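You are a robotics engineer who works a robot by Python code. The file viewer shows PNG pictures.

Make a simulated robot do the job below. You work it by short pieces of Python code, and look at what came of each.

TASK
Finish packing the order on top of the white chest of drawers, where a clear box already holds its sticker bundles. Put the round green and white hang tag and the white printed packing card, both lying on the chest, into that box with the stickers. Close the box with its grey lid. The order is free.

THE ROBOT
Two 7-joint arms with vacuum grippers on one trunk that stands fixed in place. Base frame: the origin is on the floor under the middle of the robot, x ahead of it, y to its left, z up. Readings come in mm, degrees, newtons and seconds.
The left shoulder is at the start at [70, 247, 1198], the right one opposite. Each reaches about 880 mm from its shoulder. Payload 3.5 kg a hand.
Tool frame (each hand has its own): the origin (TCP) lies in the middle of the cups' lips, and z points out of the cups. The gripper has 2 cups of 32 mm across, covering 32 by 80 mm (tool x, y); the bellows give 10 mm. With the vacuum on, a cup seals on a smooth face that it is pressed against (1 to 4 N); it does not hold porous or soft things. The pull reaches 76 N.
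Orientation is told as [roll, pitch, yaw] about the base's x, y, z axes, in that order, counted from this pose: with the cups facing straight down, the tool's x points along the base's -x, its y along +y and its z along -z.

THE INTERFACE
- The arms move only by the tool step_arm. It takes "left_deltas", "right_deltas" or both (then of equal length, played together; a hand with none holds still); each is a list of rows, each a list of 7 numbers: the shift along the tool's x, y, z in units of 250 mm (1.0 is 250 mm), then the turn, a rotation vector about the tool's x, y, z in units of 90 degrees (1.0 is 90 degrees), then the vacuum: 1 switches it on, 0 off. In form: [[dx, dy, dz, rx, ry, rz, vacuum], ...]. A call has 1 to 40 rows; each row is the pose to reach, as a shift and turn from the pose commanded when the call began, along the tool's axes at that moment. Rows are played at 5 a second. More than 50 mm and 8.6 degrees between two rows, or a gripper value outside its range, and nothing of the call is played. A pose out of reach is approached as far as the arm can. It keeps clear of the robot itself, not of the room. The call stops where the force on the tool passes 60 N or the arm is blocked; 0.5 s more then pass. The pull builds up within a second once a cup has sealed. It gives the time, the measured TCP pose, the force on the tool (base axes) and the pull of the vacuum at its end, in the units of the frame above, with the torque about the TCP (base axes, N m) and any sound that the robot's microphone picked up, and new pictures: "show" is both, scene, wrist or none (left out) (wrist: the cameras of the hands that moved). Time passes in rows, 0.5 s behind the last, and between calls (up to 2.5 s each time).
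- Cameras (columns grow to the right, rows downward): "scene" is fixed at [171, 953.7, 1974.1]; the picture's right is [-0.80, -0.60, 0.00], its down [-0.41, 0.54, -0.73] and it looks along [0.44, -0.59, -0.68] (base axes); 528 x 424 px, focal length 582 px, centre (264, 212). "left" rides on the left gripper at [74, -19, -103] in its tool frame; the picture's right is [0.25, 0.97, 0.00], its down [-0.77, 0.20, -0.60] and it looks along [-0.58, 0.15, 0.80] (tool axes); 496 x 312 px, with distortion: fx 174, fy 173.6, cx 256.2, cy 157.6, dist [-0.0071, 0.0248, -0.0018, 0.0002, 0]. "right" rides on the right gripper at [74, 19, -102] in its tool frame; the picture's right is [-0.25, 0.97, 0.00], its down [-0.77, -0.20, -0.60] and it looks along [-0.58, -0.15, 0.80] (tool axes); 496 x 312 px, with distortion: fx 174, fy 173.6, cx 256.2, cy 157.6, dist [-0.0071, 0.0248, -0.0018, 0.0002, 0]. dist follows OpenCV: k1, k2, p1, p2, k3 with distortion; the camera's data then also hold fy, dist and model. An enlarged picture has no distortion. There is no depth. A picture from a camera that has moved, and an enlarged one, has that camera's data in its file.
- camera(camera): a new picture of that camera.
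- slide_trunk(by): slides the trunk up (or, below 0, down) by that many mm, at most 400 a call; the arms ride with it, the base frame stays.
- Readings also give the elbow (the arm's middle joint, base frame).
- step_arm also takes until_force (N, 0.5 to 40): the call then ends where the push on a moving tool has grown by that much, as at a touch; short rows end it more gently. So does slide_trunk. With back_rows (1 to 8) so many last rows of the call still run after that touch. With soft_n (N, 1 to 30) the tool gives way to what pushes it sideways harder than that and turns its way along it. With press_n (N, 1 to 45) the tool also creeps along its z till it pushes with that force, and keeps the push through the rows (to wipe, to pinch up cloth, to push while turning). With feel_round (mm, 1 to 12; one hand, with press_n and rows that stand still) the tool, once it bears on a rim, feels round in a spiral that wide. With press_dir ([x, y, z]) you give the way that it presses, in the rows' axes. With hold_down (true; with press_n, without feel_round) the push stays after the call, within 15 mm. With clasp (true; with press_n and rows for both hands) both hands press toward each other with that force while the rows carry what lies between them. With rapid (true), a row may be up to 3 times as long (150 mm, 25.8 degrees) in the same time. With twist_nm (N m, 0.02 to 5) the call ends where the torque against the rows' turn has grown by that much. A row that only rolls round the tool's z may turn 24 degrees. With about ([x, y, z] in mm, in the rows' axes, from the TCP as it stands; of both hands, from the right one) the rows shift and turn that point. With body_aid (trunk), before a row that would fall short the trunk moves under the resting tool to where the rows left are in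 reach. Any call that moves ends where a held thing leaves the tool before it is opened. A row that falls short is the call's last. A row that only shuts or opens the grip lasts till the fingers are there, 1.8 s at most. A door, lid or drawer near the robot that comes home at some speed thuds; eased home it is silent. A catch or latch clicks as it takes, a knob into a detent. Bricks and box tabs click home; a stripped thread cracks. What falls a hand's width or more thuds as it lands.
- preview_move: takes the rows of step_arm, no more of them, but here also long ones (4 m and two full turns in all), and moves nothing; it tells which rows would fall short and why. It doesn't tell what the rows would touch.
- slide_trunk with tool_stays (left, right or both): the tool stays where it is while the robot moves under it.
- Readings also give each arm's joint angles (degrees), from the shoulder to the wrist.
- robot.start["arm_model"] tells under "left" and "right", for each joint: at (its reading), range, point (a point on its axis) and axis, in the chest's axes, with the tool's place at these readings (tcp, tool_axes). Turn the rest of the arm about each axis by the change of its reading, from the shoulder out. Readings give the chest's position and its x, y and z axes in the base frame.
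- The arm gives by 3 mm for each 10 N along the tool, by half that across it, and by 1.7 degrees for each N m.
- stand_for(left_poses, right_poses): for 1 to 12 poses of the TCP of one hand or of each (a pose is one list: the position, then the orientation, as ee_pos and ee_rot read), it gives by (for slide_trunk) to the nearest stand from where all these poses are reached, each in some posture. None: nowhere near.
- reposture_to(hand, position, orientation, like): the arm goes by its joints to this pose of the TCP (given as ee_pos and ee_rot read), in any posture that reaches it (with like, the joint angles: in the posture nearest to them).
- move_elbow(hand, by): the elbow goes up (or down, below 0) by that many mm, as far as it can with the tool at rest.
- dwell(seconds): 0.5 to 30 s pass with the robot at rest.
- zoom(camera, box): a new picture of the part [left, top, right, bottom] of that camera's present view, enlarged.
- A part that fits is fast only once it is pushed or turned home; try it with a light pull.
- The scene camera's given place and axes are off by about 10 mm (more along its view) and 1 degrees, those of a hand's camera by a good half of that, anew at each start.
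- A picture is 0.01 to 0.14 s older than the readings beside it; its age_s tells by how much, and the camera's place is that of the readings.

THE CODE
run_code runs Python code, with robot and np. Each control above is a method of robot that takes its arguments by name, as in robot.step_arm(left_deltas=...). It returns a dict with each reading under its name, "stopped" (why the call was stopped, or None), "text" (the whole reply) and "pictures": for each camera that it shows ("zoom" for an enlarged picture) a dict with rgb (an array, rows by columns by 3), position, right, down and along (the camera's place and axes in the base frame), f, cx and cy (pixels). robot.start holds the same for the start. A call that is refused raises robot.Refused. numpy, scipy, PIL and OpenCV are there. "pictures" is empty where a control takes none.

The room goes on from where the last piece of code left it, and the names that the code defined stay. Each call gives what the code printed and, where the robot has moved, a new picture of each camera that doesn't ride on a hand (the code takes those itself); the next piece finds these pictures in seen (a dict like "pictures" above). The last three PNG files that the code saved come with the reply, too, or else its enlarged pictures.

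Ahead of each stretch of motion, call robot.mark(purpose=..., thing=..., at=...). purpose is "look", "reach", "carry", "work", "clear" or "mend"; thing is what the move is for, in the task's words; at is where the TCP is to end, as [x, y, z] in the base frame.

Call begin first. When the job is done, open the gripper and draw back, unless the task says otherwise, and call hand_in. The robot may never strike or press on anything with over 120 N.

Request:
begin()

```text
The code runs in /workdir/runs/start0.
time_s: 0.0
left_ee_pos: [547.7, 237.6, 1383.2]
left_ee_rot: [0.0, 0.0, 0.0]
left_wrist_force: [-0.6, -0.5, 0.8]
left_torque: [0.0, 0.02, -0.04]
left_pull: 0.0
left_joint angles: [157.4, -5.2, 2.4, 62.9, 42.3, -95.8, -37.9]
left_elbow: [234.1, 210.7, 1514.1]
right_ee_pos: [480.1, -236.8, 1380.3]
right_ee_rot: [0.0, 0.0, 0.1]
right_wrist_force: [-0.4, -0.3, -0.7]
right_torque: [-0.01, -0.02, -0.01]
right_pull: 0.0
right_joint angles: [169.0, -1.4, 10.4, 79.5, 50.5, -89.2, -40.1]
right_elbow: [165.9, -234.4, 1543.3]
trunk travel left (down, up): [-694.0, 146.0]
chest position: [0.8, -0.0, 1198.5]
chest axes: [[1.0, 0.0, -0.0001], [0.0, 1.0, 0.0], [0.0001, 0.0, 1.0]]
at 0 s; pictures: scene
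```

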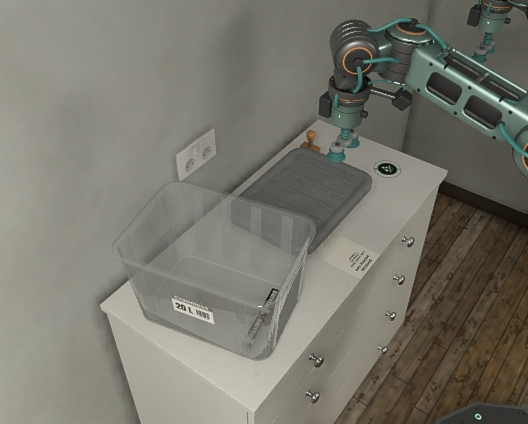

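```python
from PIL import Image
import cv2
print(robot.start.keys())
print(robot.start['text'])
print(robot.start['arm_model'])
def save(p,name,s=1):
    im=Image.fromarray(np.asarray(p['rgb']).astype(np.uint8))
    if s!=1: im=im.resize((int(im.width*s),int(im.height*s)),Image.LANCZOS)
    im.save(name)
S0=robot.camera(camera='scene')['pictures']['scene']
L0=robot.camera(camera='left')['pictures']['left']
R0=robot.camera(camera='right')['pictures']['right']
for p in (S0,L0,R0): print({k:v for k,v in p.items() if k!='rgb'})
save(S0,'s.png',2);save(L0,'l.png',2);save(R0,'r.png',2)
```

```text
dict_keys(['stopped', 'text', 'time_s', 'left_ee_pos', 'left_ee_rot', 'left_wrist_force', 'left_torque', 'left_pull', 'left_joint angles', 'left_elbow', 'right_ee_pos', 'right_ee_rot', 'right_wrist_force', 'right_torque', 'right_pull', 'right_joint angles', 'right_elbow', 'trunk travel left (down, up)', 'chest position', 'chest axes', 'pictures', 'arm_model'])
time_s: 0.0
left_ee_pos: [547.7, 237.6, 1383.2]
left_ee_rot: [0.0, 0.0, 0.0]
left_wrist_force: [-0.6, -0.5, 0.8]
left_torque: [0.0, 0.02, -0.04]
left_pull: 0.0
left_joint angles: [157.4, -5.2, 2.4, 62.9, 42.3, -95.8, -37.9]
left_elbow: [234.1, 210.7, 1514.1]
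right_ee_pos: [480.1, -236.8, 1380.3]
right_ee_rot: [0.0, 0.0, 0.1]
right_wrist_force: [-0.4, -0.3, -0.7]
right_torque: [-0.01, -0.02, -0.01]
right_pull: 0.0
right_joint angles: [169.0, -1.4, 10.4, 79.5, 50.5, -89.2, -40.1]
right_elbow: [165.9, -234.4, 1543.3]
trunk travel left (down, up): [-694.0, 146.0]
chest position: [0.8, -0.0, 1198.5]
chest axes: [[1.0, 0.0, -0.0001], [0.0, 1.0, 0.0], [0.0001, 0.0, 1.0]]
{'left': {'at': [157.42, -5.23, 2.45, 62.88, 42.29, -95.78, -37.87], 'range': [[-66.0, 170.0], [-23.0, 147.0], [-147.0, 147.0], [2.0, 144.0], [-84.0, 84.0], [-115.0, 115.0], [-172.0, 172.0]], 'point': [[69.8, 174.2, 0.1], [69.8, 246.7, 0.1], [110.8, 236.9, 98.6], [235.0, 212.8, 316.5], [487.1, 190.6, 366.6], [548.1, 238.0, 374.4], [548.1, 238.0, 319.4]], 'axis': [[0.0, -1.0, 0.0], [-0.9234, 0.0, 0.3839], [-0.3823, 0.0912, -0.9195], [0.0744, 0.9949, 0.0677], [-0.0796, -0.0618, 0.9949], [0.6139, -0.7894, 0.0001], [-0.0001, 0.0001, 1.0]], 'slides': [False, False, False, False, False, False, False], 'tcp': [548.1, 238.0, 184.4], 'tool_axes': [[-1.0, 0.0, -0.0001], [0.0, 1.0, -0.0001], [0.0001, -0.0001, -1.0]]}, 'right': {'at': [168.98, -1.36, 10.35, 79.46, 50.53, -89.15, -40.11], 'range': [[-66.0, 170.0], [-23.0, 147.0], [-147.0, 147.0], [2.0, 144.0], [-84.0, 84.0], [-115.0, 115.0], [-172.0, 172.0]], 'point': [[69.8, -174.2, 0.1], [69.8, -246.7, 0.1], [90.3, -244.2, 105.3], [168.0, -232.6, 344.7], [420.2, -186.6, 373.4], [479.6, -236.6, 372.2], [479.6, -236.6, 317.2]], 'axis': [[0.0, -1.0, 0.0], [0.9816, 0.0, -0.1909], [0.1909, 0.0238, 0.9813], [-0.1809, 0.9834, 0.0113], [-0.0112, 0.0095, -0.9999], [-0.6442, -0.7648, 0.0], [0.0001, -0.0001, -1.0]], 'slides': [False, False, False, False, False, False, False], 'tcp': [479.6, -236.6, 182.2], 'tool_axes': [[-1.0, -0.0001,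 -0.0001], [-0.0001, 1.0, -0.0001], [0.0001, -0.0001, -1.0]]}}
{'position': array([ 171. ,  953.7, 1974.1]), 'right': array([-0.7994, -0.6008,  0.    ]), 'down': array([-0.4089,  0.5441, -0.7327]), 'along': array([ 0.4402, -0.5857, -0.6806]), 'f': 582.5, 'cx': 264.0, 'cy': 212.0, 'age_s': 0.105}
{'position': array([ 475.2,  218.8, 1483.9]), 'right': array([-2.538e-01,  9.673e-01,  5.000e-04]), 'down': array([0.7706, 0.2019, 0.6046]), 'along': array([ 0.5847,  0.1538, -0.7965]), 'f': 174.0, 'cx': 256.2, 'cy': 157.6, 'fy': 173.6, 'dist': array([-0.0071,  0.0248, -0.0018,  0.0002,  0.    ]), 'model': 'radial', 'age_s': 0.112}
{'position': array([ 407.7, -216.3, 1483.6]), 'right': array([2.524e-01, 9.676e-01, 3.000e-04]), 'down': array([ 0.7706, -0.2013,  0.6047]), 'along': array([ 0.5851, -0.1524, -0.7964]), 'f': 174.0, 'cx': 256.2, 'cy': 157.6, 'fy': 173.6, 'dist': array([-0.0071,  0.0248, -0.0018,  0.0002,  0.    ]), 'model': 'radial', 'age_s': 0.121}
at 0 s; pictures: s.png, l.png, r.png
```

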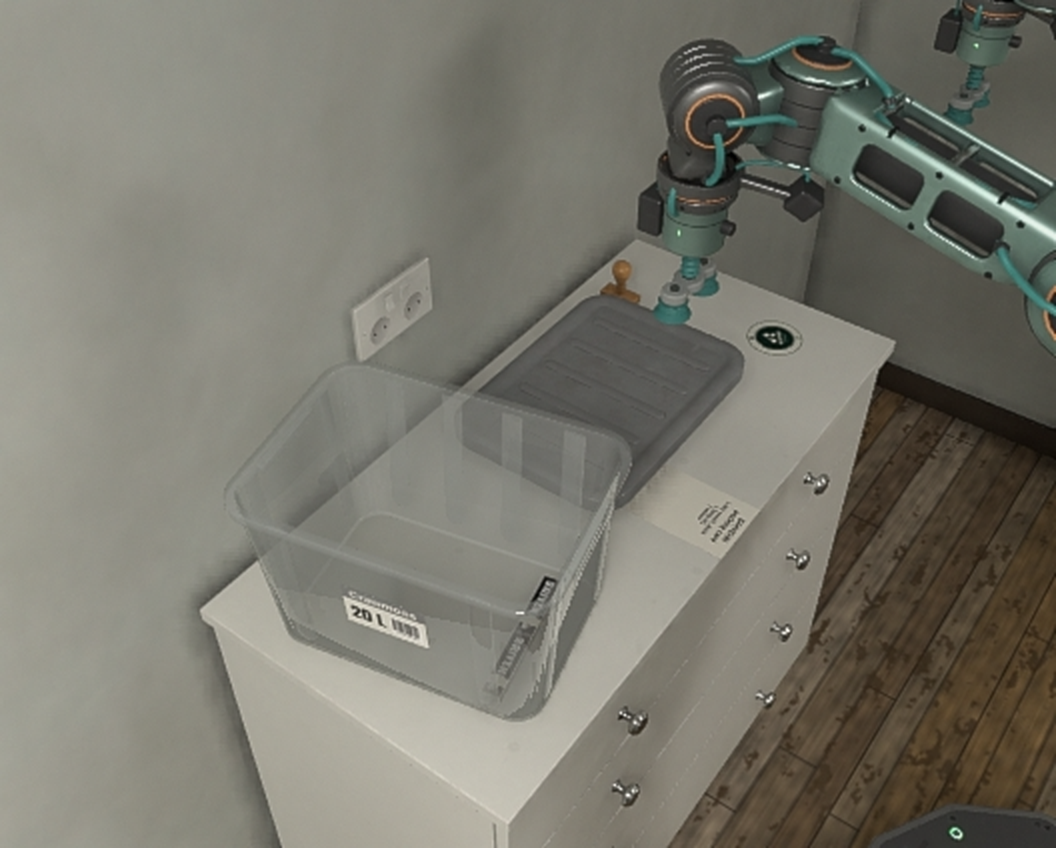

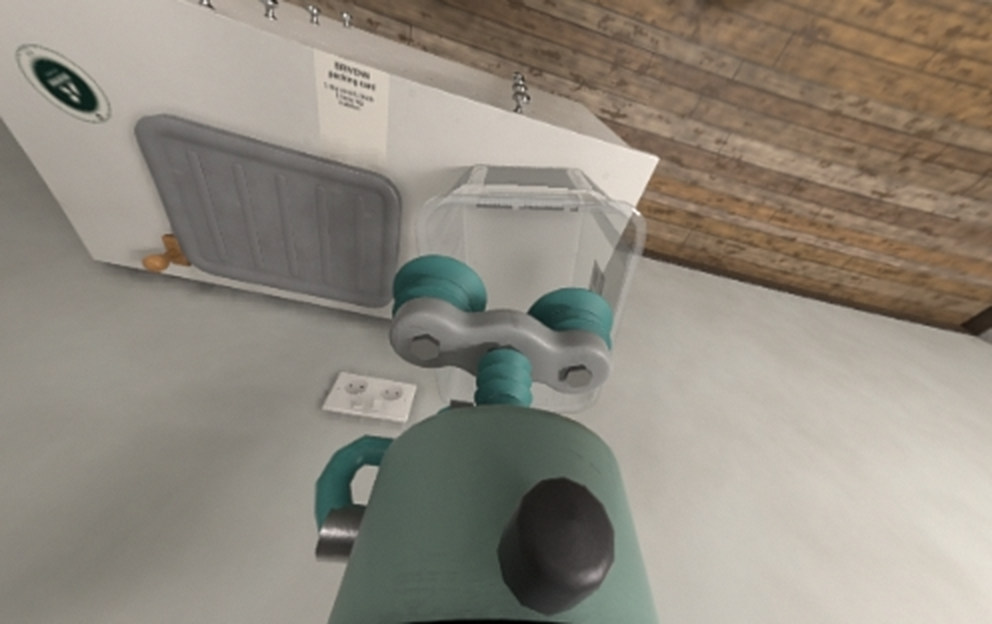

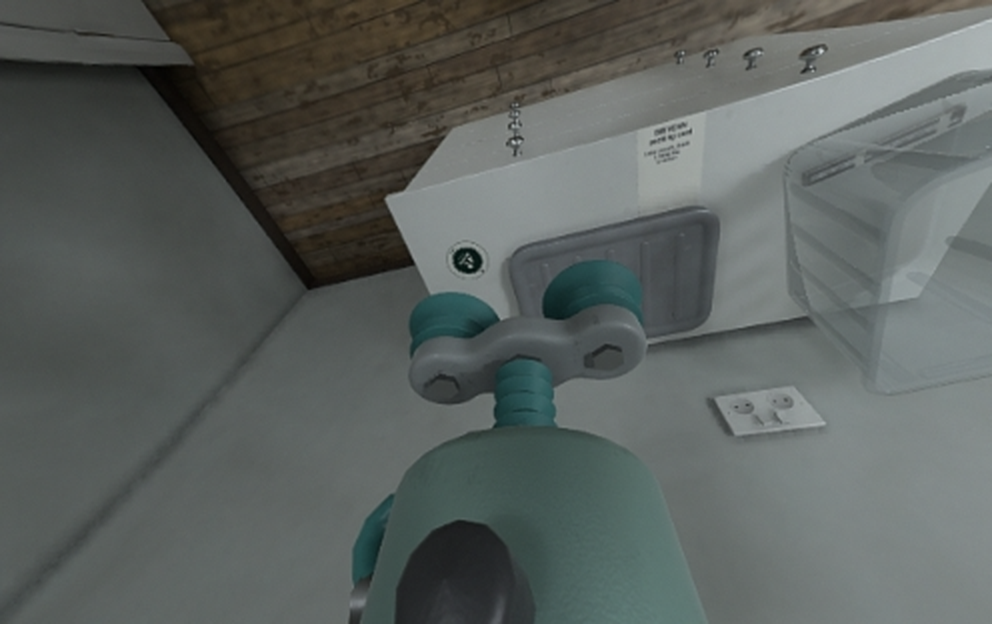

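```python
def zoom(cam,box,name=None,s=1):
    p=robot.zoom(camera=cam,box=box)['pictures']['zoom']
    if name: save(p,name,s)
    return p
Z1=zoom('scene',[100,165,330,370],'z1.png',2)
Z2=zoom('scene',[220,110,450,295],'z2.png',2)
Z3=zoom('scene',[310,220,390,290],'z3.png',2)
for p in (Z1,Z2,Z3): print(p['rgb'].shape,{k:v for k,v in p.items() if k!='rgb'})
```

```text
(424, 528, 3) {'position': array([ 171. ,  953.7, 1974.1]), 'right': array([-0.7994, -0.6008,  0.    ]), 'down': array([-0.4089,  0.5441, -0.7327]), 'along': array([ 0.4402, -0.5857, -0.6806]), 'f': 1204.7, 'cx': 365.3, 'cy': 97.2, 'age_s': 0.105}
(424, 528, 3) {'position': array([ 171. ,  953.7, 1974.1]), 'right': array([-0.7994, -0.6008,  0.    ]), 'down': array([-0.4089,  0.5441, -0.7327]), 'along': array([ 0.4402, -0.5857, -0.6806]), 'f': 1334.9, 'cx': 101.3, 'cy': 233.8, 'age_s': 0.105}
(424, 528, 3) {'position': array([ 171. ,  953.7, 1974.1]), 'right': array([-0.7994, -0.6008,  0.    ]), 'down': array([-0.4089,  0.5441, -0.7327]), 'along': array([ 0.4402, -0.5857, -0.6806]), 'f': 3528.1, 'cx': -256.9, 'cy': -48.5, 'age_s': 0.105}
at 0 s; pictures: z1.png, z2.png, z3.png
```

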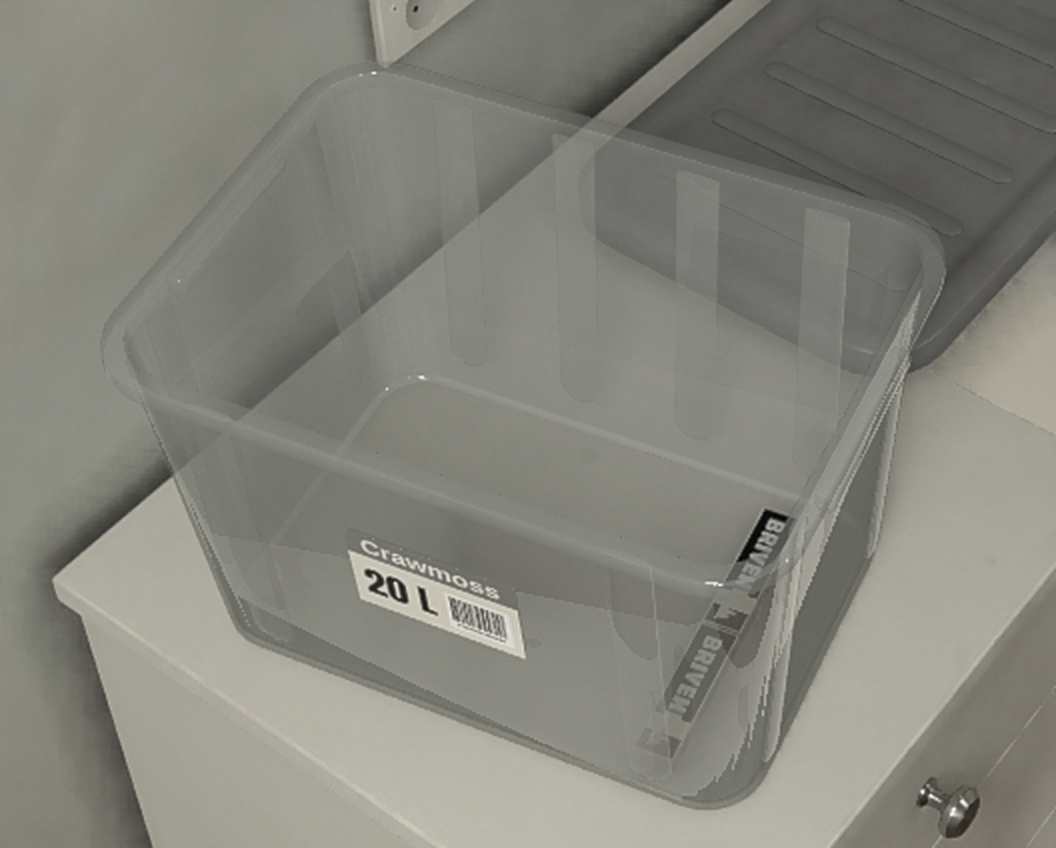

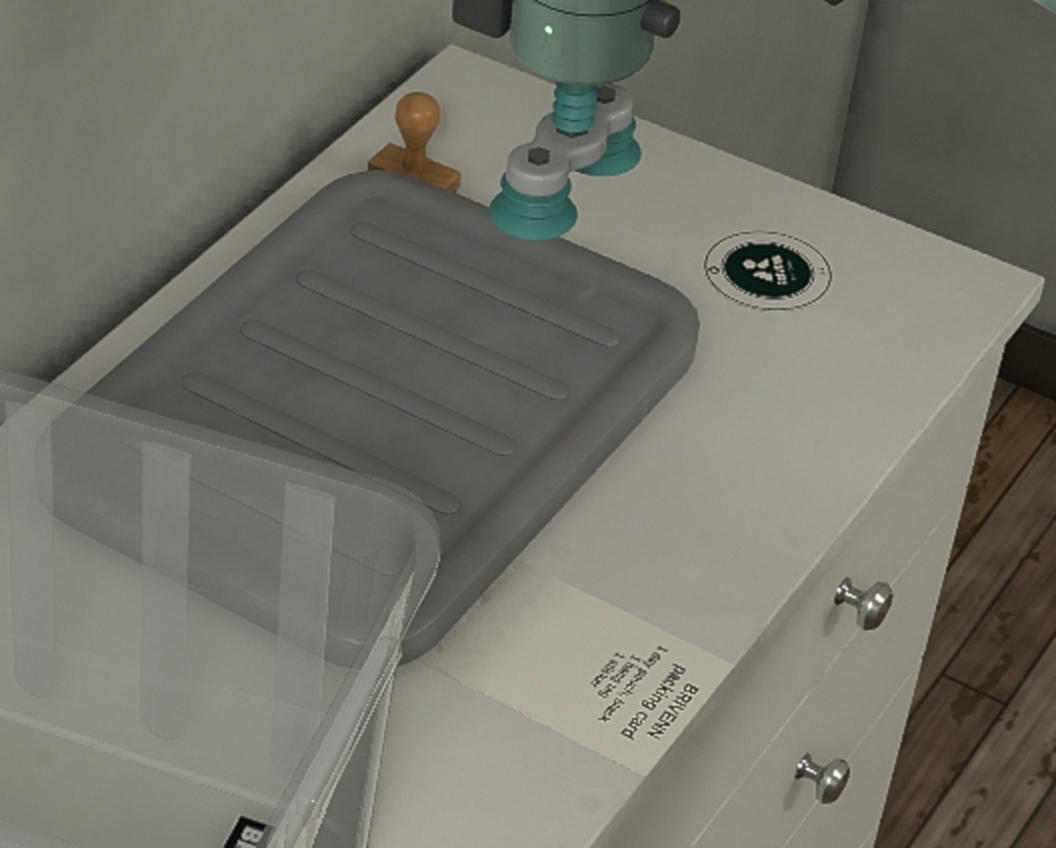

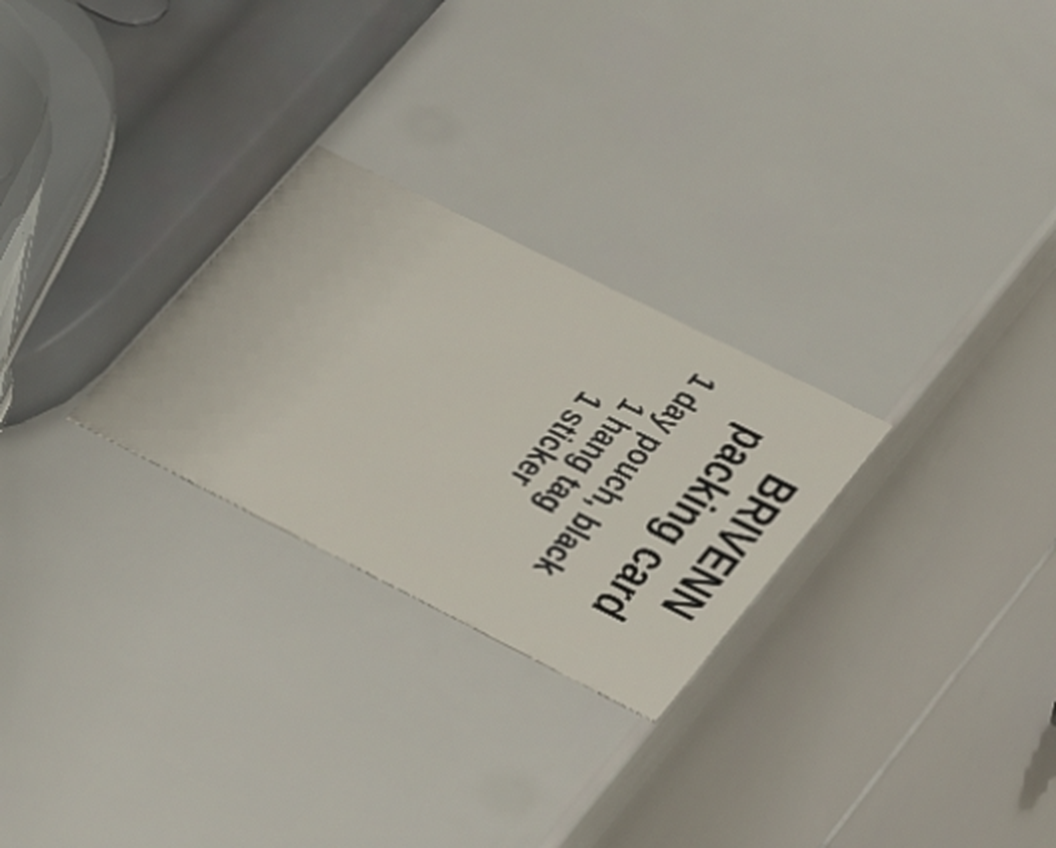

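```python
ZL1=zoom('left',[0,0,220,170],'z1.png',2)
ZL2=zoom('left',[180,60,350,220],'z2.png',2)
ZL3=zoom('left',[130,10,230,110],'z3.png',2)
for p in (ZL1,ZL2,ZL3): print(p['rgb'].shape,{k:v for k,v in p.items() if k!='rgb'})
```

```text
(312, 496, 3) {'position': array([ 475.2,  218.8, 1483.9]), 'right': array([-2.538e-01,  9.673e-01,  5.000e-04]), 'down': array([0.7706, 0.2019, 0.6046]), 'along': array([ 0.5847,  0.1538, -0.7965]), 'f': 322.7, 'cx': 460.4, 'cy': 288.2, 'age_s': 0.112}
(312, 496, 3) {'position': array([ 475.2,  218.8, 1483.9]), 'right': array([-2.538e-01,  9.673e-01,  5.000e-04]), 'down': array([0.7706, 0.2019, 0.6046]), 'along': array([ 0.5847,  0.1538, -0.7965]), 'f': 338.4, 'cx': 231.0, 'cy': 189.5, 'age_s': 0.112}
(312, 496, 3) {'position': array([ 475.2,  218.8, 1483.9]), 'right': array([-2.538e-01,  9.673e-01,  5.000e-04]), 'down': array([0.7706, 0.2019, 0.6046]), 'along': array([ 0.5847,  0.1538, -0.7965]), 'f': 548.5, 'cx': 486.6, 'cy': 460.5, 'age_s': 0.112}
at 0 s; pictures: z1.png, z2.png, z3.png
```

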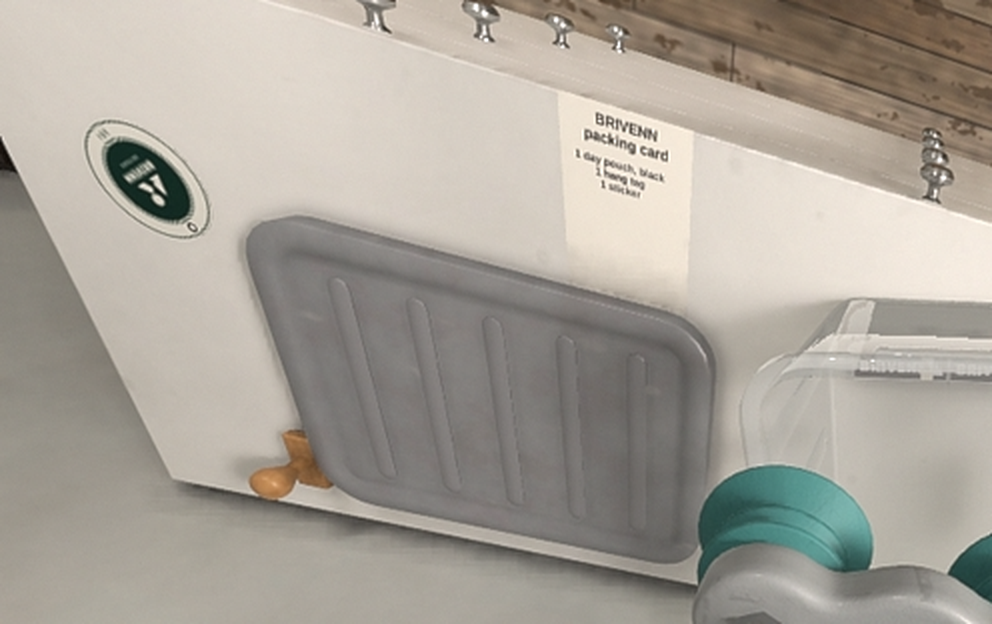

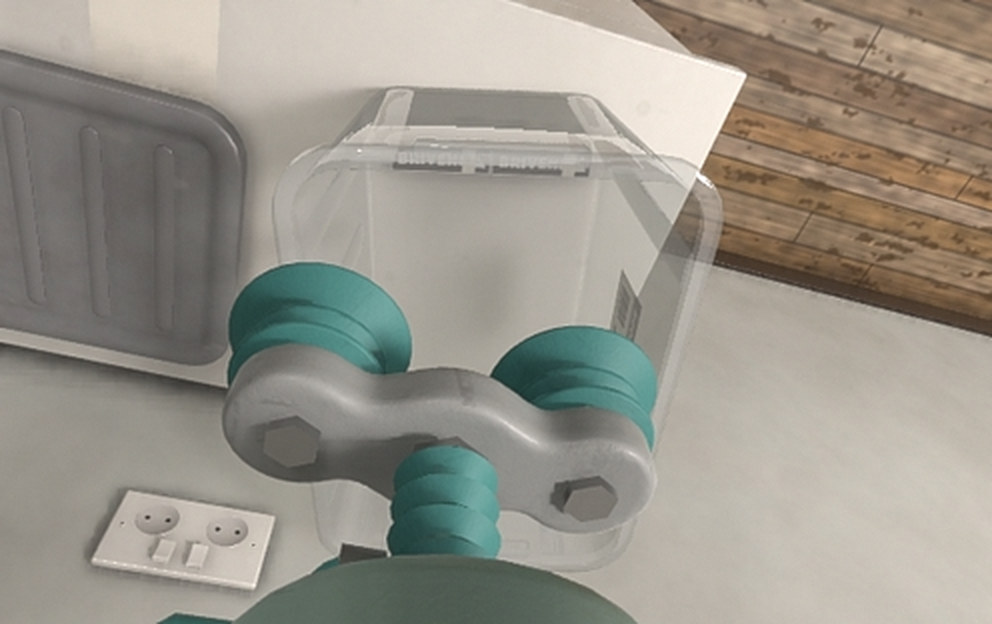

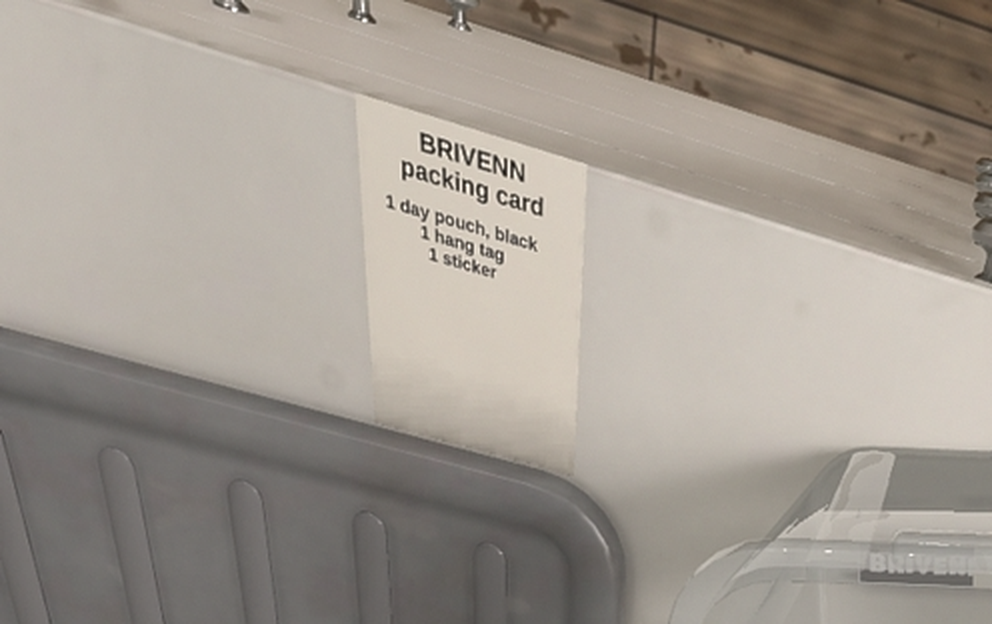

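```python
ZR1=zoom('right',[180,40,380,180],'z1.png',2)
ZR2=zoom('right',[330,10,496,210],'z2.png',2)
ZR3=zoom('right',[205,110,265,150],'z3.png',2)
for p in (ZR1,ZR2,ZR3): print(p['rgb'].shape,{k:v for k,v in p.items() if k!='rgb'})
```

```text
(312, 496, 3) {'position': array([ 407.7, -216.3, 1483.6]), 'right': array([2.524e-01, 9.676e-01, 3.000e-04]), 'down': array([ 0.7706, -0.2013,  0.6047]), 'along': array([ 0.5851, -0.1524, -0.7964]), 'f': 388.1, 'cx': 195.3, 'cy': 261.3, 'age_s': 0.121}
(312, 496, 3) {'position': array([ 407.7, -216.3, 1483.6]), 'right': array([2.524e-01, 9.676e-01, 3.000e-04]), 'down': array([ 0.7706, -0.2013,  0.6047]), 'along': array([ 0.5851, -0.1524, -0.7964]), 'f': 273.8, 'cx': 105.1, 'cy': 228.6, 'age_s': 0.121}
(312, 496, 3) {'position': array([ 407.7, -216.3, 1483.6]), 'right': array([2.524e-01, 9.676e-01, 3.000e-04]), 'down': array([ 0.7706, -0.2013,  0.6047]), 'along': array([ 0.5851, -0.1524, -0.7964]), 'f': 1351.6, 'cx': 412.7, 'cy': 370.2, 'age_s': 0.121}
at 0 s; pictures: z1.png, z2.png, z3.png
```

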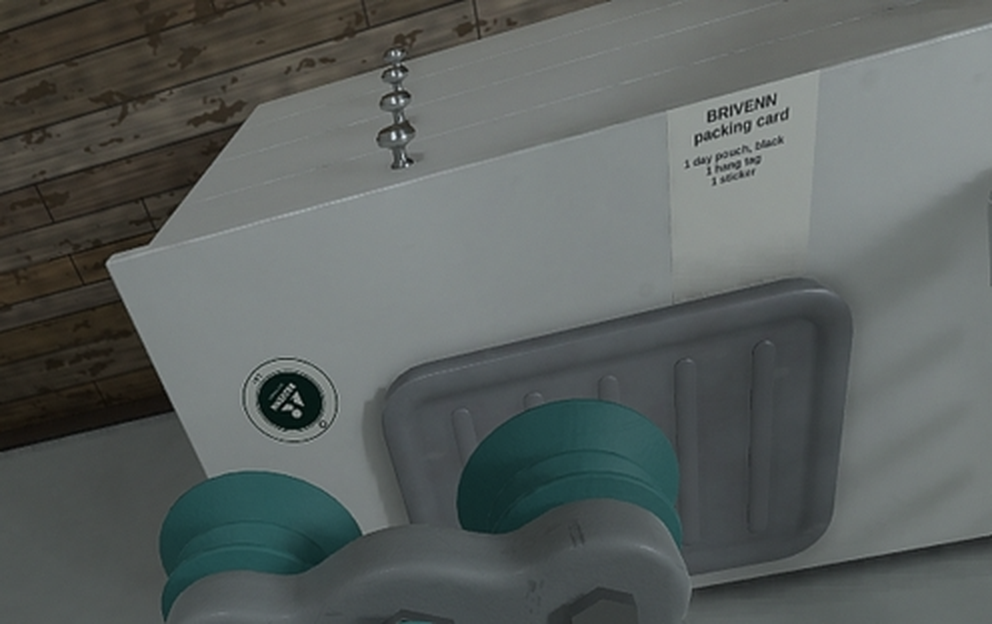

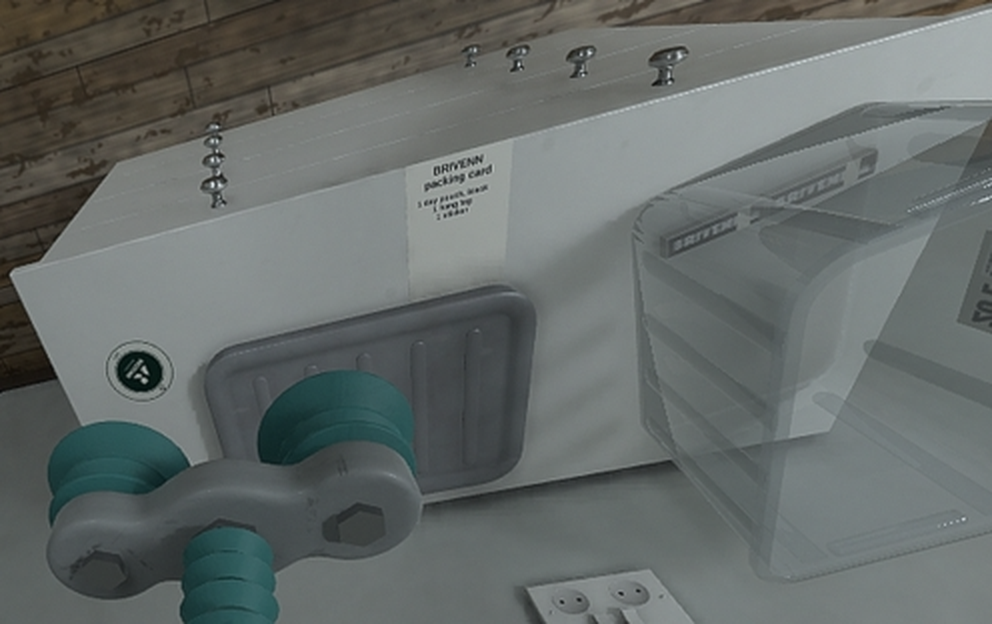

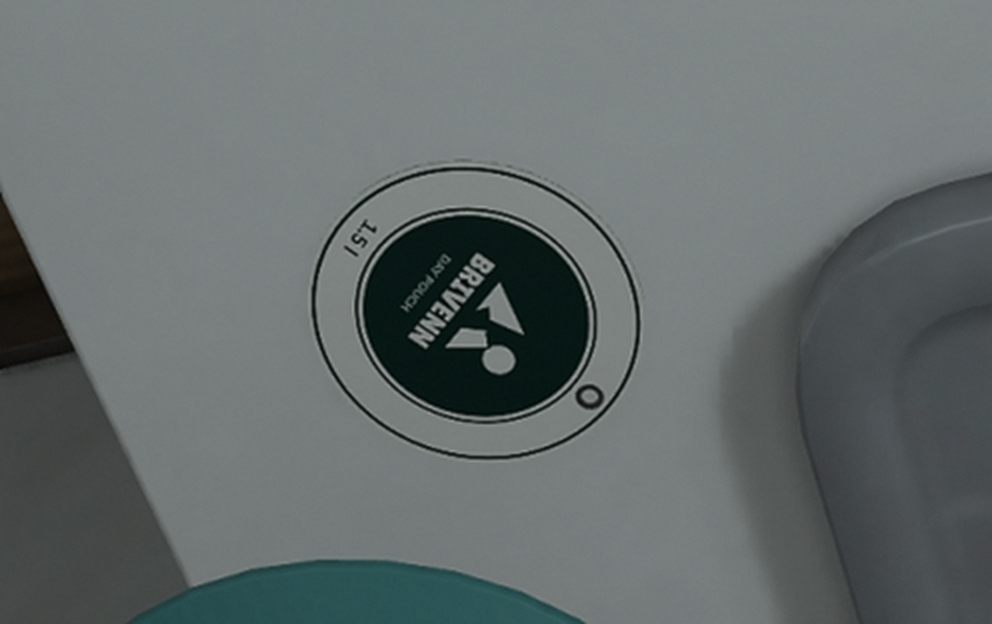

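```python
from scipy.spatial.transform import Rotation as Rot
from scipy.optimize import least_squares
np.set_printoptions(precision=2,suppress=True,linewidth=150)
def ray(p,U,V,s=2):
    u=U/s;v=V/s
    if 'dist' in p:
        K=np.array([[p['f'],0,p['cx']],[0,p['fy'],p['cy']],[0,0,1]])
        x,y=cv2.undistortPoints(np.array([[[u,v]]],float),K,np.array(p['dist']))[0,0]
    else: x=(u-p['cx'])/p['f'];y=(v-p['cy'])/p['f']
    d=p['along']+x*p['right']+y*p['down']
    return np.array(p['position'],float),d/np.linalg.norm(d)
def tri(obs):
    A=np.zeros((3,3));b=np.zeros(3);rs=[ray(*o) for o in obs]
    for o,d in rs:
        M=np.eye(3)-np.outer(d,d);A+=M;b+=M@o
    X=np.linalg.solve(A,b)
    return X,[round(float(np.linalg.norm(np.cross(X-o,d))),1) for o,d in rs]
def onz(p,U,V,z,s=2):
    o,d=ray(p,U,V,s);return o+d*(z-o[2])/d[2]
F={'tag':[(Z2,768,270),(ZL1,148,179),(ZR3,476,315)],
'cardA':[(Z3,891,425),(ZL3,356,96),(ZR1,667,111)],
'cardB':[(Z3,655,720),(ZL3,587,163),(ZR1,819,70)],
'cardC':[(Z3,68,418),(ZL3,574,474)],
'cardD':[(Z3,320,145),(ZL3,376,421),(ZR1,674,301)],
'chFR':[(Z2,1042,279),(ZR1,108,263)],
'chFL':[(S0,503,820),(ZL2,746,73)],
'chBR':[(Z2,453,44),(ZL1,172,478)],
'chBL':[(Z1,52,579),(ZR2,829,432)],
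'hole':[(Z2,713,270),(ZL1,192,227),(ZR3,589,397)],
'stamp':[(Z2,417,113),(ZL1,268,484)],
}
for k,v in F.items(): print(k,*tri(v), tri(v[1:]) if len(v)>2 else '')
```

```text
tag [ 704.04 -386.62  859.72] [2.7, 7.4, 5.0] (array([ 702.08, -386.13,  861.09]), [6.1, 6.1])
cardA [551.12 -50.46 864.61] [1.4, 2.8, 4.1] (array([551.79, -50.31, 864.79]), [3.4, 3.4])
cardB [550.42  52.09 865.42] [2.1, 3.1, 5.2] (array([551.25,  52.1 , 866.64]), [4.1, 4.1])
cardC [692.13  51.72 862.26] [0.5, 0.5] 
cardD [694.39 -51.03 863.67] [1.3, 4.0, 5.3] (array([694.59, -51.05, 864.9 ]), [4.7, 4.7])
chFR [ 556.67 -490.71  856.83] [1.2, 1.2] 
chFL [550.81 490.45 863.88] [0.4, 0.4] 
chBR [1043.03 -524.92  825.31] [3.1, 3.1] 
chBL [1019.34  490.92  864.73] [11.0, 11.0] 
hole [ 734.83 -366.18  858.76] [1.9, 6.6, 5.1] (array([ 732.99, -365.5 ,  860.75]), [5.8, 5.8])
stamp [ 967.77 -355.35  891.26] [1.8, 1.8]
at 0 s; pictures: none, as the robot has not moved
```

```python
from PIL import ImageDraw
def proj(p,X):
    d=np.asarray(X,float)-p['position']
    x=d@p['right']/(d@p['along']);y=d@p['down']/(d@p['along'])
    if 'dist' in p:
        k1,k2,p1,p2,k3=p['dist'];r2=x*x+y*y;k=1+k1*r2+k2*r2*r2
        x,y=x*k+2*p1*x*y+p2*(r2+2*x*x),y*k+p1*(r2+2*y*y)+2*p2*x*y
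        return np.array([p['cx']+p['f']*x,p['cy']+p['fy']*y]).T
    return np.array([p['cx']+p['f']*x,p['cy']+p['f']*y]).T
def zat(cam,p,X,w):
    u,v=proj(p,X);H,W=p['rgb'].shape[:2];h=w*H/W
    l=np.clip(u-w/2,0,W-w);t=np.clip(v-h/2,0,H-h)
    return zoom(cam,[int(l),int(t),int(l+w),int(t+h)])
def stretch(a):
    a=np.asarray(a,float);lo,hi=np.percentile(a,[0.5,99.5]);return np.clip((a-lo)/(hi-lo)*255,0,255).astype(np.uint8)
def mont(ps,name,cols=2,s=1,st=True):
    H=max(p['rgb'].shape[0] for p in ps);W=max(p['rgb'].shape[1] for p in ps)
    rows=(len(ps)+cols-1)//cols
    M=np.zeros((rows*H,cols*W,3),np.uint8)
    for i,p in enumerate(ps):
        a=stretch(p['rgb']) if st else p['rgb'];M[i//cols*H:i//cols*H+a.shape[0],i%cols*W:i%cols*W+a.shape[1]]=a
    im=Image.fromarray(M)
    if s!=1: im=im.resize((int(im.width*s),int(im.height*s)),Image.LANCZOS)
    im.save(name)
Sa=[zat('scene',S0,X,80) for X in ([547.7,237.6,1393],[480,-236.8,1390],[553,-490,863],[551,490,863])]
Sb=[zat('scene',S0,X,80) for X in ([1020,-490,863],[1020,490,863],[704,-386,863],[1060,150,1060])]
mont(Sa,'a.png');mont(Sb,'b.png')
```

```text
at 0 s; pictures: a.png, b.png
```

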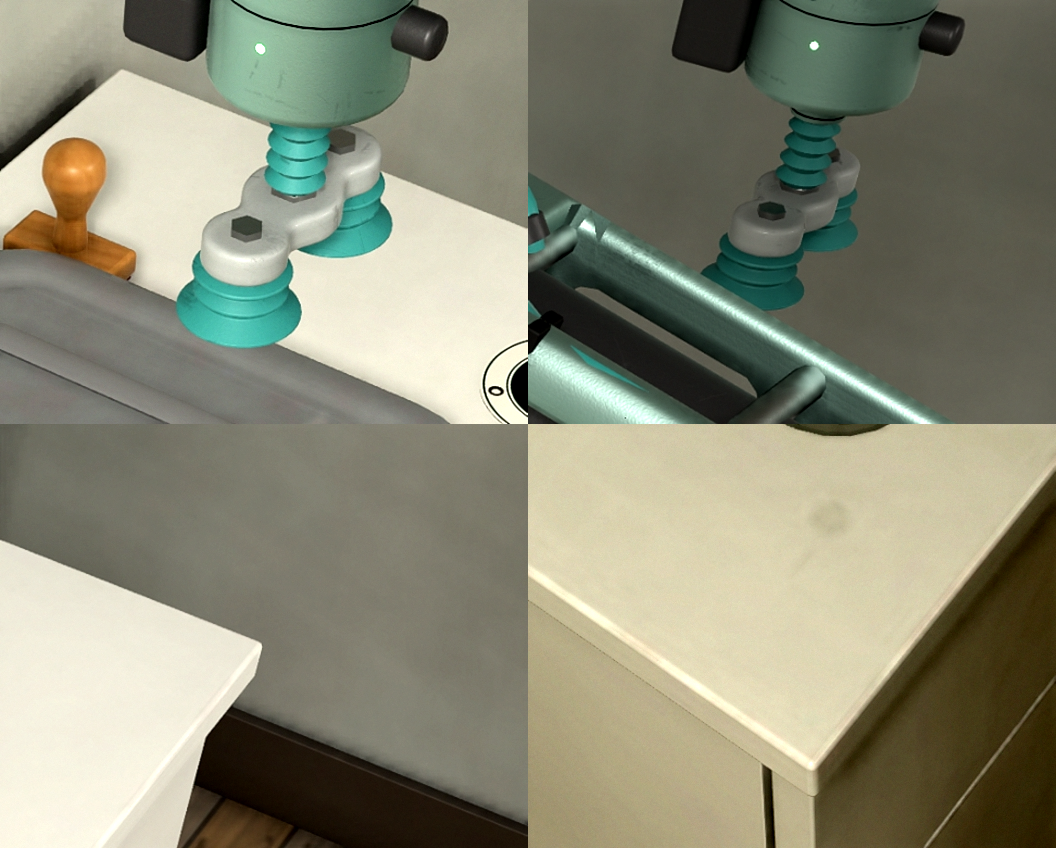

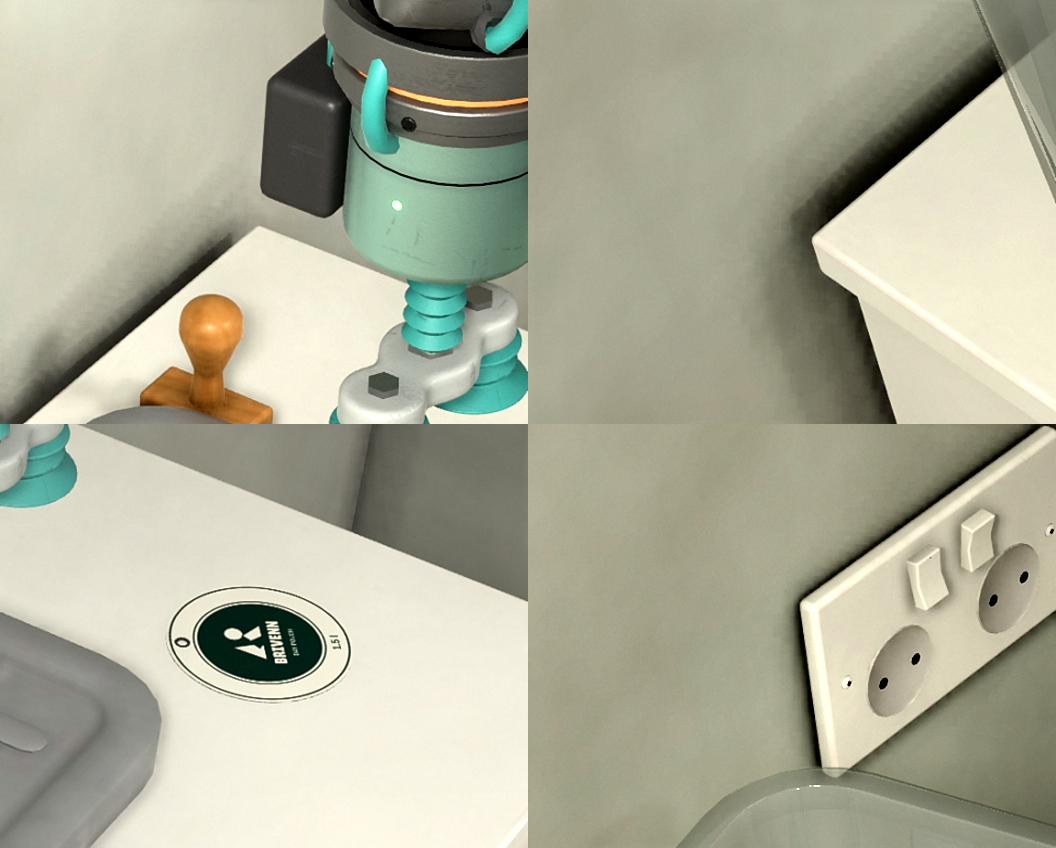

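```python
sock,_=tri([(Sb[3],883-528,683-424,1),(ZL2,237,532)]);print(sock,_)
La=[zat('left',L0,X,60) for X in ([551,490,863],[1020,-490,863],[704,-386,863],sock+[0,-45,0])]
Ra=[zat('right',R0,X,60) for X in ([553,-490,863],[1020,490,863],[551,490,863])]+[zat('right',R0,sock+[0,-45,0],75)]
Lc=zoom('left',[185,115,320,205]);Rc=zoom('right',[195,120,330,210])
mont(La,'a.png');mont(Ra,'b.png');mont([Lc,Rc],'c.png',cols=1,s=2)
```

```text
[1026.3   139.36 1050.35] [1.8, 1.8]
at 0 s; pictures: a.png, b.png, c.png
```

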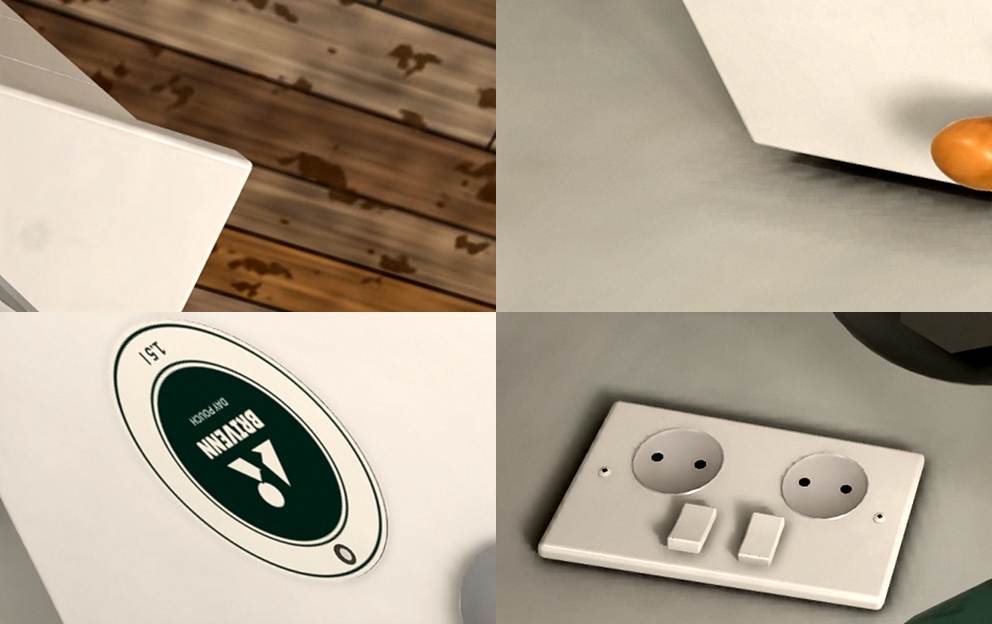

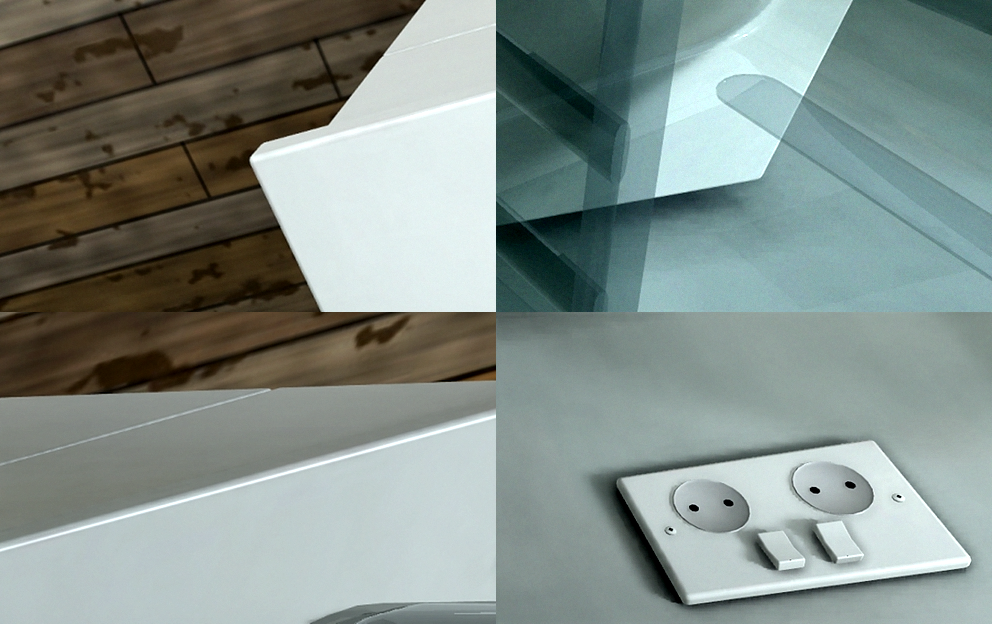

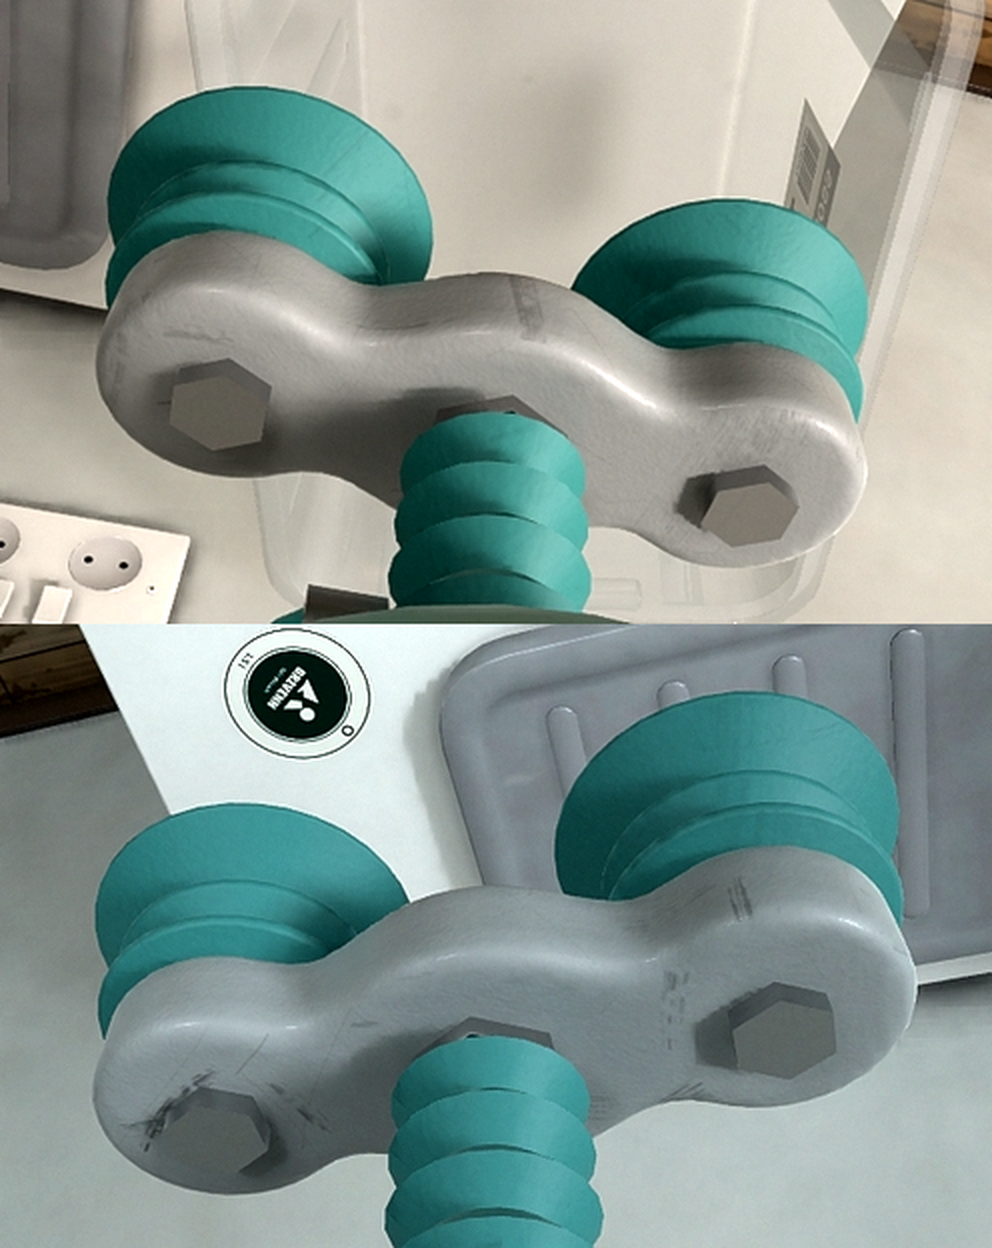

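```python
R_DOWN=np.diag([-1.,1,-1])
def toolR(rpy): return Rot.from_euler('xyz',rpy,degrees=True).as_matrix()@R_DOWN
def corr(p,c):
    q=dict(p);A=np.array([p['right'],p['down'],p['along']]).T
    q['position']=np.array(p['position'])+A@c[:3]
    B=A@Rot.from_rotvec(np.radians(c[3:6])).as_matrix()
    q['right'],q['down'],q['along']=B.T
    return q
st=robot.start
TL0=(np.array(st['left_ee_pos']),toolR(st['left_ee_rot']));TR0=(np.array(st['right_ee_pos']),toolR(st['right_ee_rot']))
# obs: (cam idx, pic, u, v)
def o(c,p,U,V,s=1): return (c,p,U/s,V/s)
PTS={
'hole':[o(0,Sb[2],182.5,642.5-424),o(1,La[2],344.5,554-312),o(2,ZR3,589,397,2)],
'sun':[o(0,Sb[2],233,634-424),o(1,La[2],271,495-312),o(2,ZR3,498.5,360,2)],
'cardA':[o(0,Z3,891,425,2),o(1,ZL3,356,96,2),o(2,ZR1,667,111,2)],
'cardB':[o(0,Z3,655,720,2),o(1,ZL3,587,163,2),o(2,ZR1,819,70,2)],
'cardC':[o(0,Z3,68,418,2),o(1,ZL3,574,474,2)],
'chFR':[o(0,Sa[2],261,645-424),o(2,Ra[0],250,158)],
'chFL':[o(0,Sa[3],812-528,767-424),o(1,La[0],252,164)],
'chBR':[o(0,Sb[0],258,226),o(1,La[1],754-496,142)],
'chBL':[o(0,Sb[1],813-528,238),o(2,Ra[1],762-496,178)],
's1':[o(0,Sb[3],883.5-528,683-424),o(1,La[3],846-496,489.5-312),o(2,Ra[3],850-496,485-312)],
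's2':[o(0,Sb[3],916-528,659-424),o(1,La[3],804.5-496,482.5-312),o(2,Ra[3],814.5-496,490-312)],
's3':[o(0,Sb[3],993.5-528,600.5-424),o(1,La[3],700-496,464.5-312),o(2,Ra[3],728-496,503-312)],
's4':[o(0,Sb[3],1024-528,577-424),o(1,La[3],657-496,457-312),o(2,Ra[3],694-496,508-312)],
}
FLAT=['hole','sun','cardA','cardB','cardC','chFR','chFL','chBR','chBL']
LIPS=[]
def lips(c,p,T,y,pts,s=1,off=(0,0)):
    for U,V in pts: LIPS.append((c,p,T,y,(U-off[0])/s,(V-off[1])/s))
lips(1,Lc,TL0,-24,[(108,200),(125,143),(180,99),(250,86),(320,99),(390,146),(425,200),(433,245)],2)
lips(1,Lc,TL0,24,[(580,280),(620,231),(680,203),(725,198),(790,211),(845,253),(867,310)],2)
lips(2,Rc,TR0,-24,[(96,915),(112,860),(170,815),(235,803),(310,815),(370,850),(405,895)],2,(0,624))
lips(2,Rc,TR0,24,[(556,850),(575,780),(630,724),(700,696),(750,692),(820,707),(880,755),(899,810)],2,(0,624))
lips(0,Sa[0],TL0,24,[(177,310),(190,334),(240,348),(285,334),(301,310)])
lips(0,Sa[0],TL0,-24,[(392,222),(380,246),(335,258)])
lips(0,Sa[1],TR0,24,[(804,286),(790,304),(765,310)],1,(528,0))
lips(0,Sa[1],TR0,-24,[(857,230),(845,246),(815,252)],1,(528,0))
BOLTS=[(0,Sa[0],TL0,24,246,225),(0,Sa[0],TL0,-24,341,138),(0,Sa[1],TR0,24,771-528,209),(1,Lc,TL0,-24,217/2,410/2),(1,Lc,TL0,24,750/2,513/2),(2,Rc,TR0,-24,216/2,(1138-624)/2),(2,Rc,TR0,24,784/2,(1039-624)/2)]
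ZTOUCH=None
def solveBA(verbose=True):
    names=list(PTS)
    X0=np.concatenate([np.zeros(18),[863,30,16]]+[tri([(p,u,v,1) for c,p,u,v in PTS[n]])[0] for n in names])
    def res(x):
        C=x[:18].reshape(3,6);zt,hb,rl=x[18:21];P=x[21:].reshape(-1,3);r=[]
        r+=list(C[0]/[7,7,12,.7,.7,.7])+list(C[1]/[4,4,6,.4,.4,.4])+list(C[2]/[4,4,6,.4,.4,.4])+[(rl-16)/0.2]
        if ZTOUCH: r.append((zt-ZTOUCH)/0.7)
        for n,X in zip(names,P):
            for c,p,u,v in PTS[n]: r+=list((proj(corr(p,C[c]),X)-[u,v])/(2.5 if n[:2]=='ch' else 1.))
            if n in FLAT: r.append((X[2]-zt+(1 if n[:2]=='ch' else 0))/0.7)
        for c,p,T,y,u,v in LIPS:
            q=corr(p,C[c]);oo,d=ray(q,u,v,1);oo=T[1].T@(oo-T[0]);d=T[1].T@d
            X=oo-d*oo[2]/d[2];r.append((np.hypot(X[0],X[1]-y)-rl)/0.6)
        for c,p,T,y,u,v in BOLTS:
            r+=list((proj(corr(p,C[c]),T[0]+T[1]@[0,y,-hb])-[u,v])/1.5)
        return np.array(r)
    s=least_squares(res,X0)
    C=s.x[:18].reshape(3,6);P=dict(zip(names,s.x[21:].reshape(-1,3)))
    sd=np.sqrt(np.diag(np.linalg.inv(s.jac.T@s.jac)))
    if verbose:
        print(C,s.x[18:21],'rms',np.sqrt(np.mean(s.fun**2)),'max',np.abs(s.fun).max());print(sd[:21])
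        for i,n in enumerate(names): print(n,P[n],sd[21+3*i:24+3*i])
    return C,P
C,P=solveBA()
```

```text
[[-12.12  -7.13 -22.04  -0.2    0.18   0.49]
 [  2.1   -0.5   -0.83  -0.42   0.01  -0.42]
 [ -5.16  -2.82   7.63   0.16   0.25  -0.31]] [854.61  27.02  16.26] rms 0.47363393485969413 max 1.836300875323017
[1.9  1.74 3.25 0.11 0.13 0.09 0.24 0.37 0.54 0.16 0.09 0.06 0.21 0.37 0.5  0.17 0.08 0.07 2.21 0.26 0.12]
hole [ 738.31 -369.19  854.66] [2.44 1.56 2.34]
sun [ 722.06 -388.78  854.71] [2.4  1.62 2.36]
cardA [554.54 -53.95 854.65] [1.74 0.9  2.2 ]
cardB [554.08  49.96 854.57] [1.7  0.79 2.16]
cardC [700.59  50.56 854.63] [2.12 0.97 2.28]
chFR [ 554.86 -493.85  853.54] [2.01 2.05 2.35]
chFL [554.95 497.06 853.43] [1.67 1.5  2.2 ]
chBR [1028.67 -493.4   853.58] [3.94 2.74 2.32]
chBL [1028.28  498.03  853.75] [3.35 1.86 2.27]
s1 [1034.49  142.76 1052.9 ] [2.43 0.89 1.59]
s2 [1034.4   123.85 1052.85] [2.43 0.87 1.6 ]
s3 [1034.53   77.   1052.72] [2.43 0.83 1.62]
s4 [1034.43   58.12 1052.87] [2.44 0.82 1.62]
at 0 s; pictures: none, as the robot has not moved
```

```python
Sx=[zoom('scene',b) for b in ([140,165,228,235],[245,190,333,260],[100,215,188,285],[225,270,313,340])]
Sl=[zoom('scene',b) for b in ([265,130,353,200],[300,150,388,220],[215,165,303,235],[260,195,348,265])]
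mont(Sx,'a.png');mont(Sl,'b.png')
Zst=zoom('scene',[215,275,315,365],'c.png',2)
```

```text
at 0 s; pictures: a.png, b.png, c.png
```

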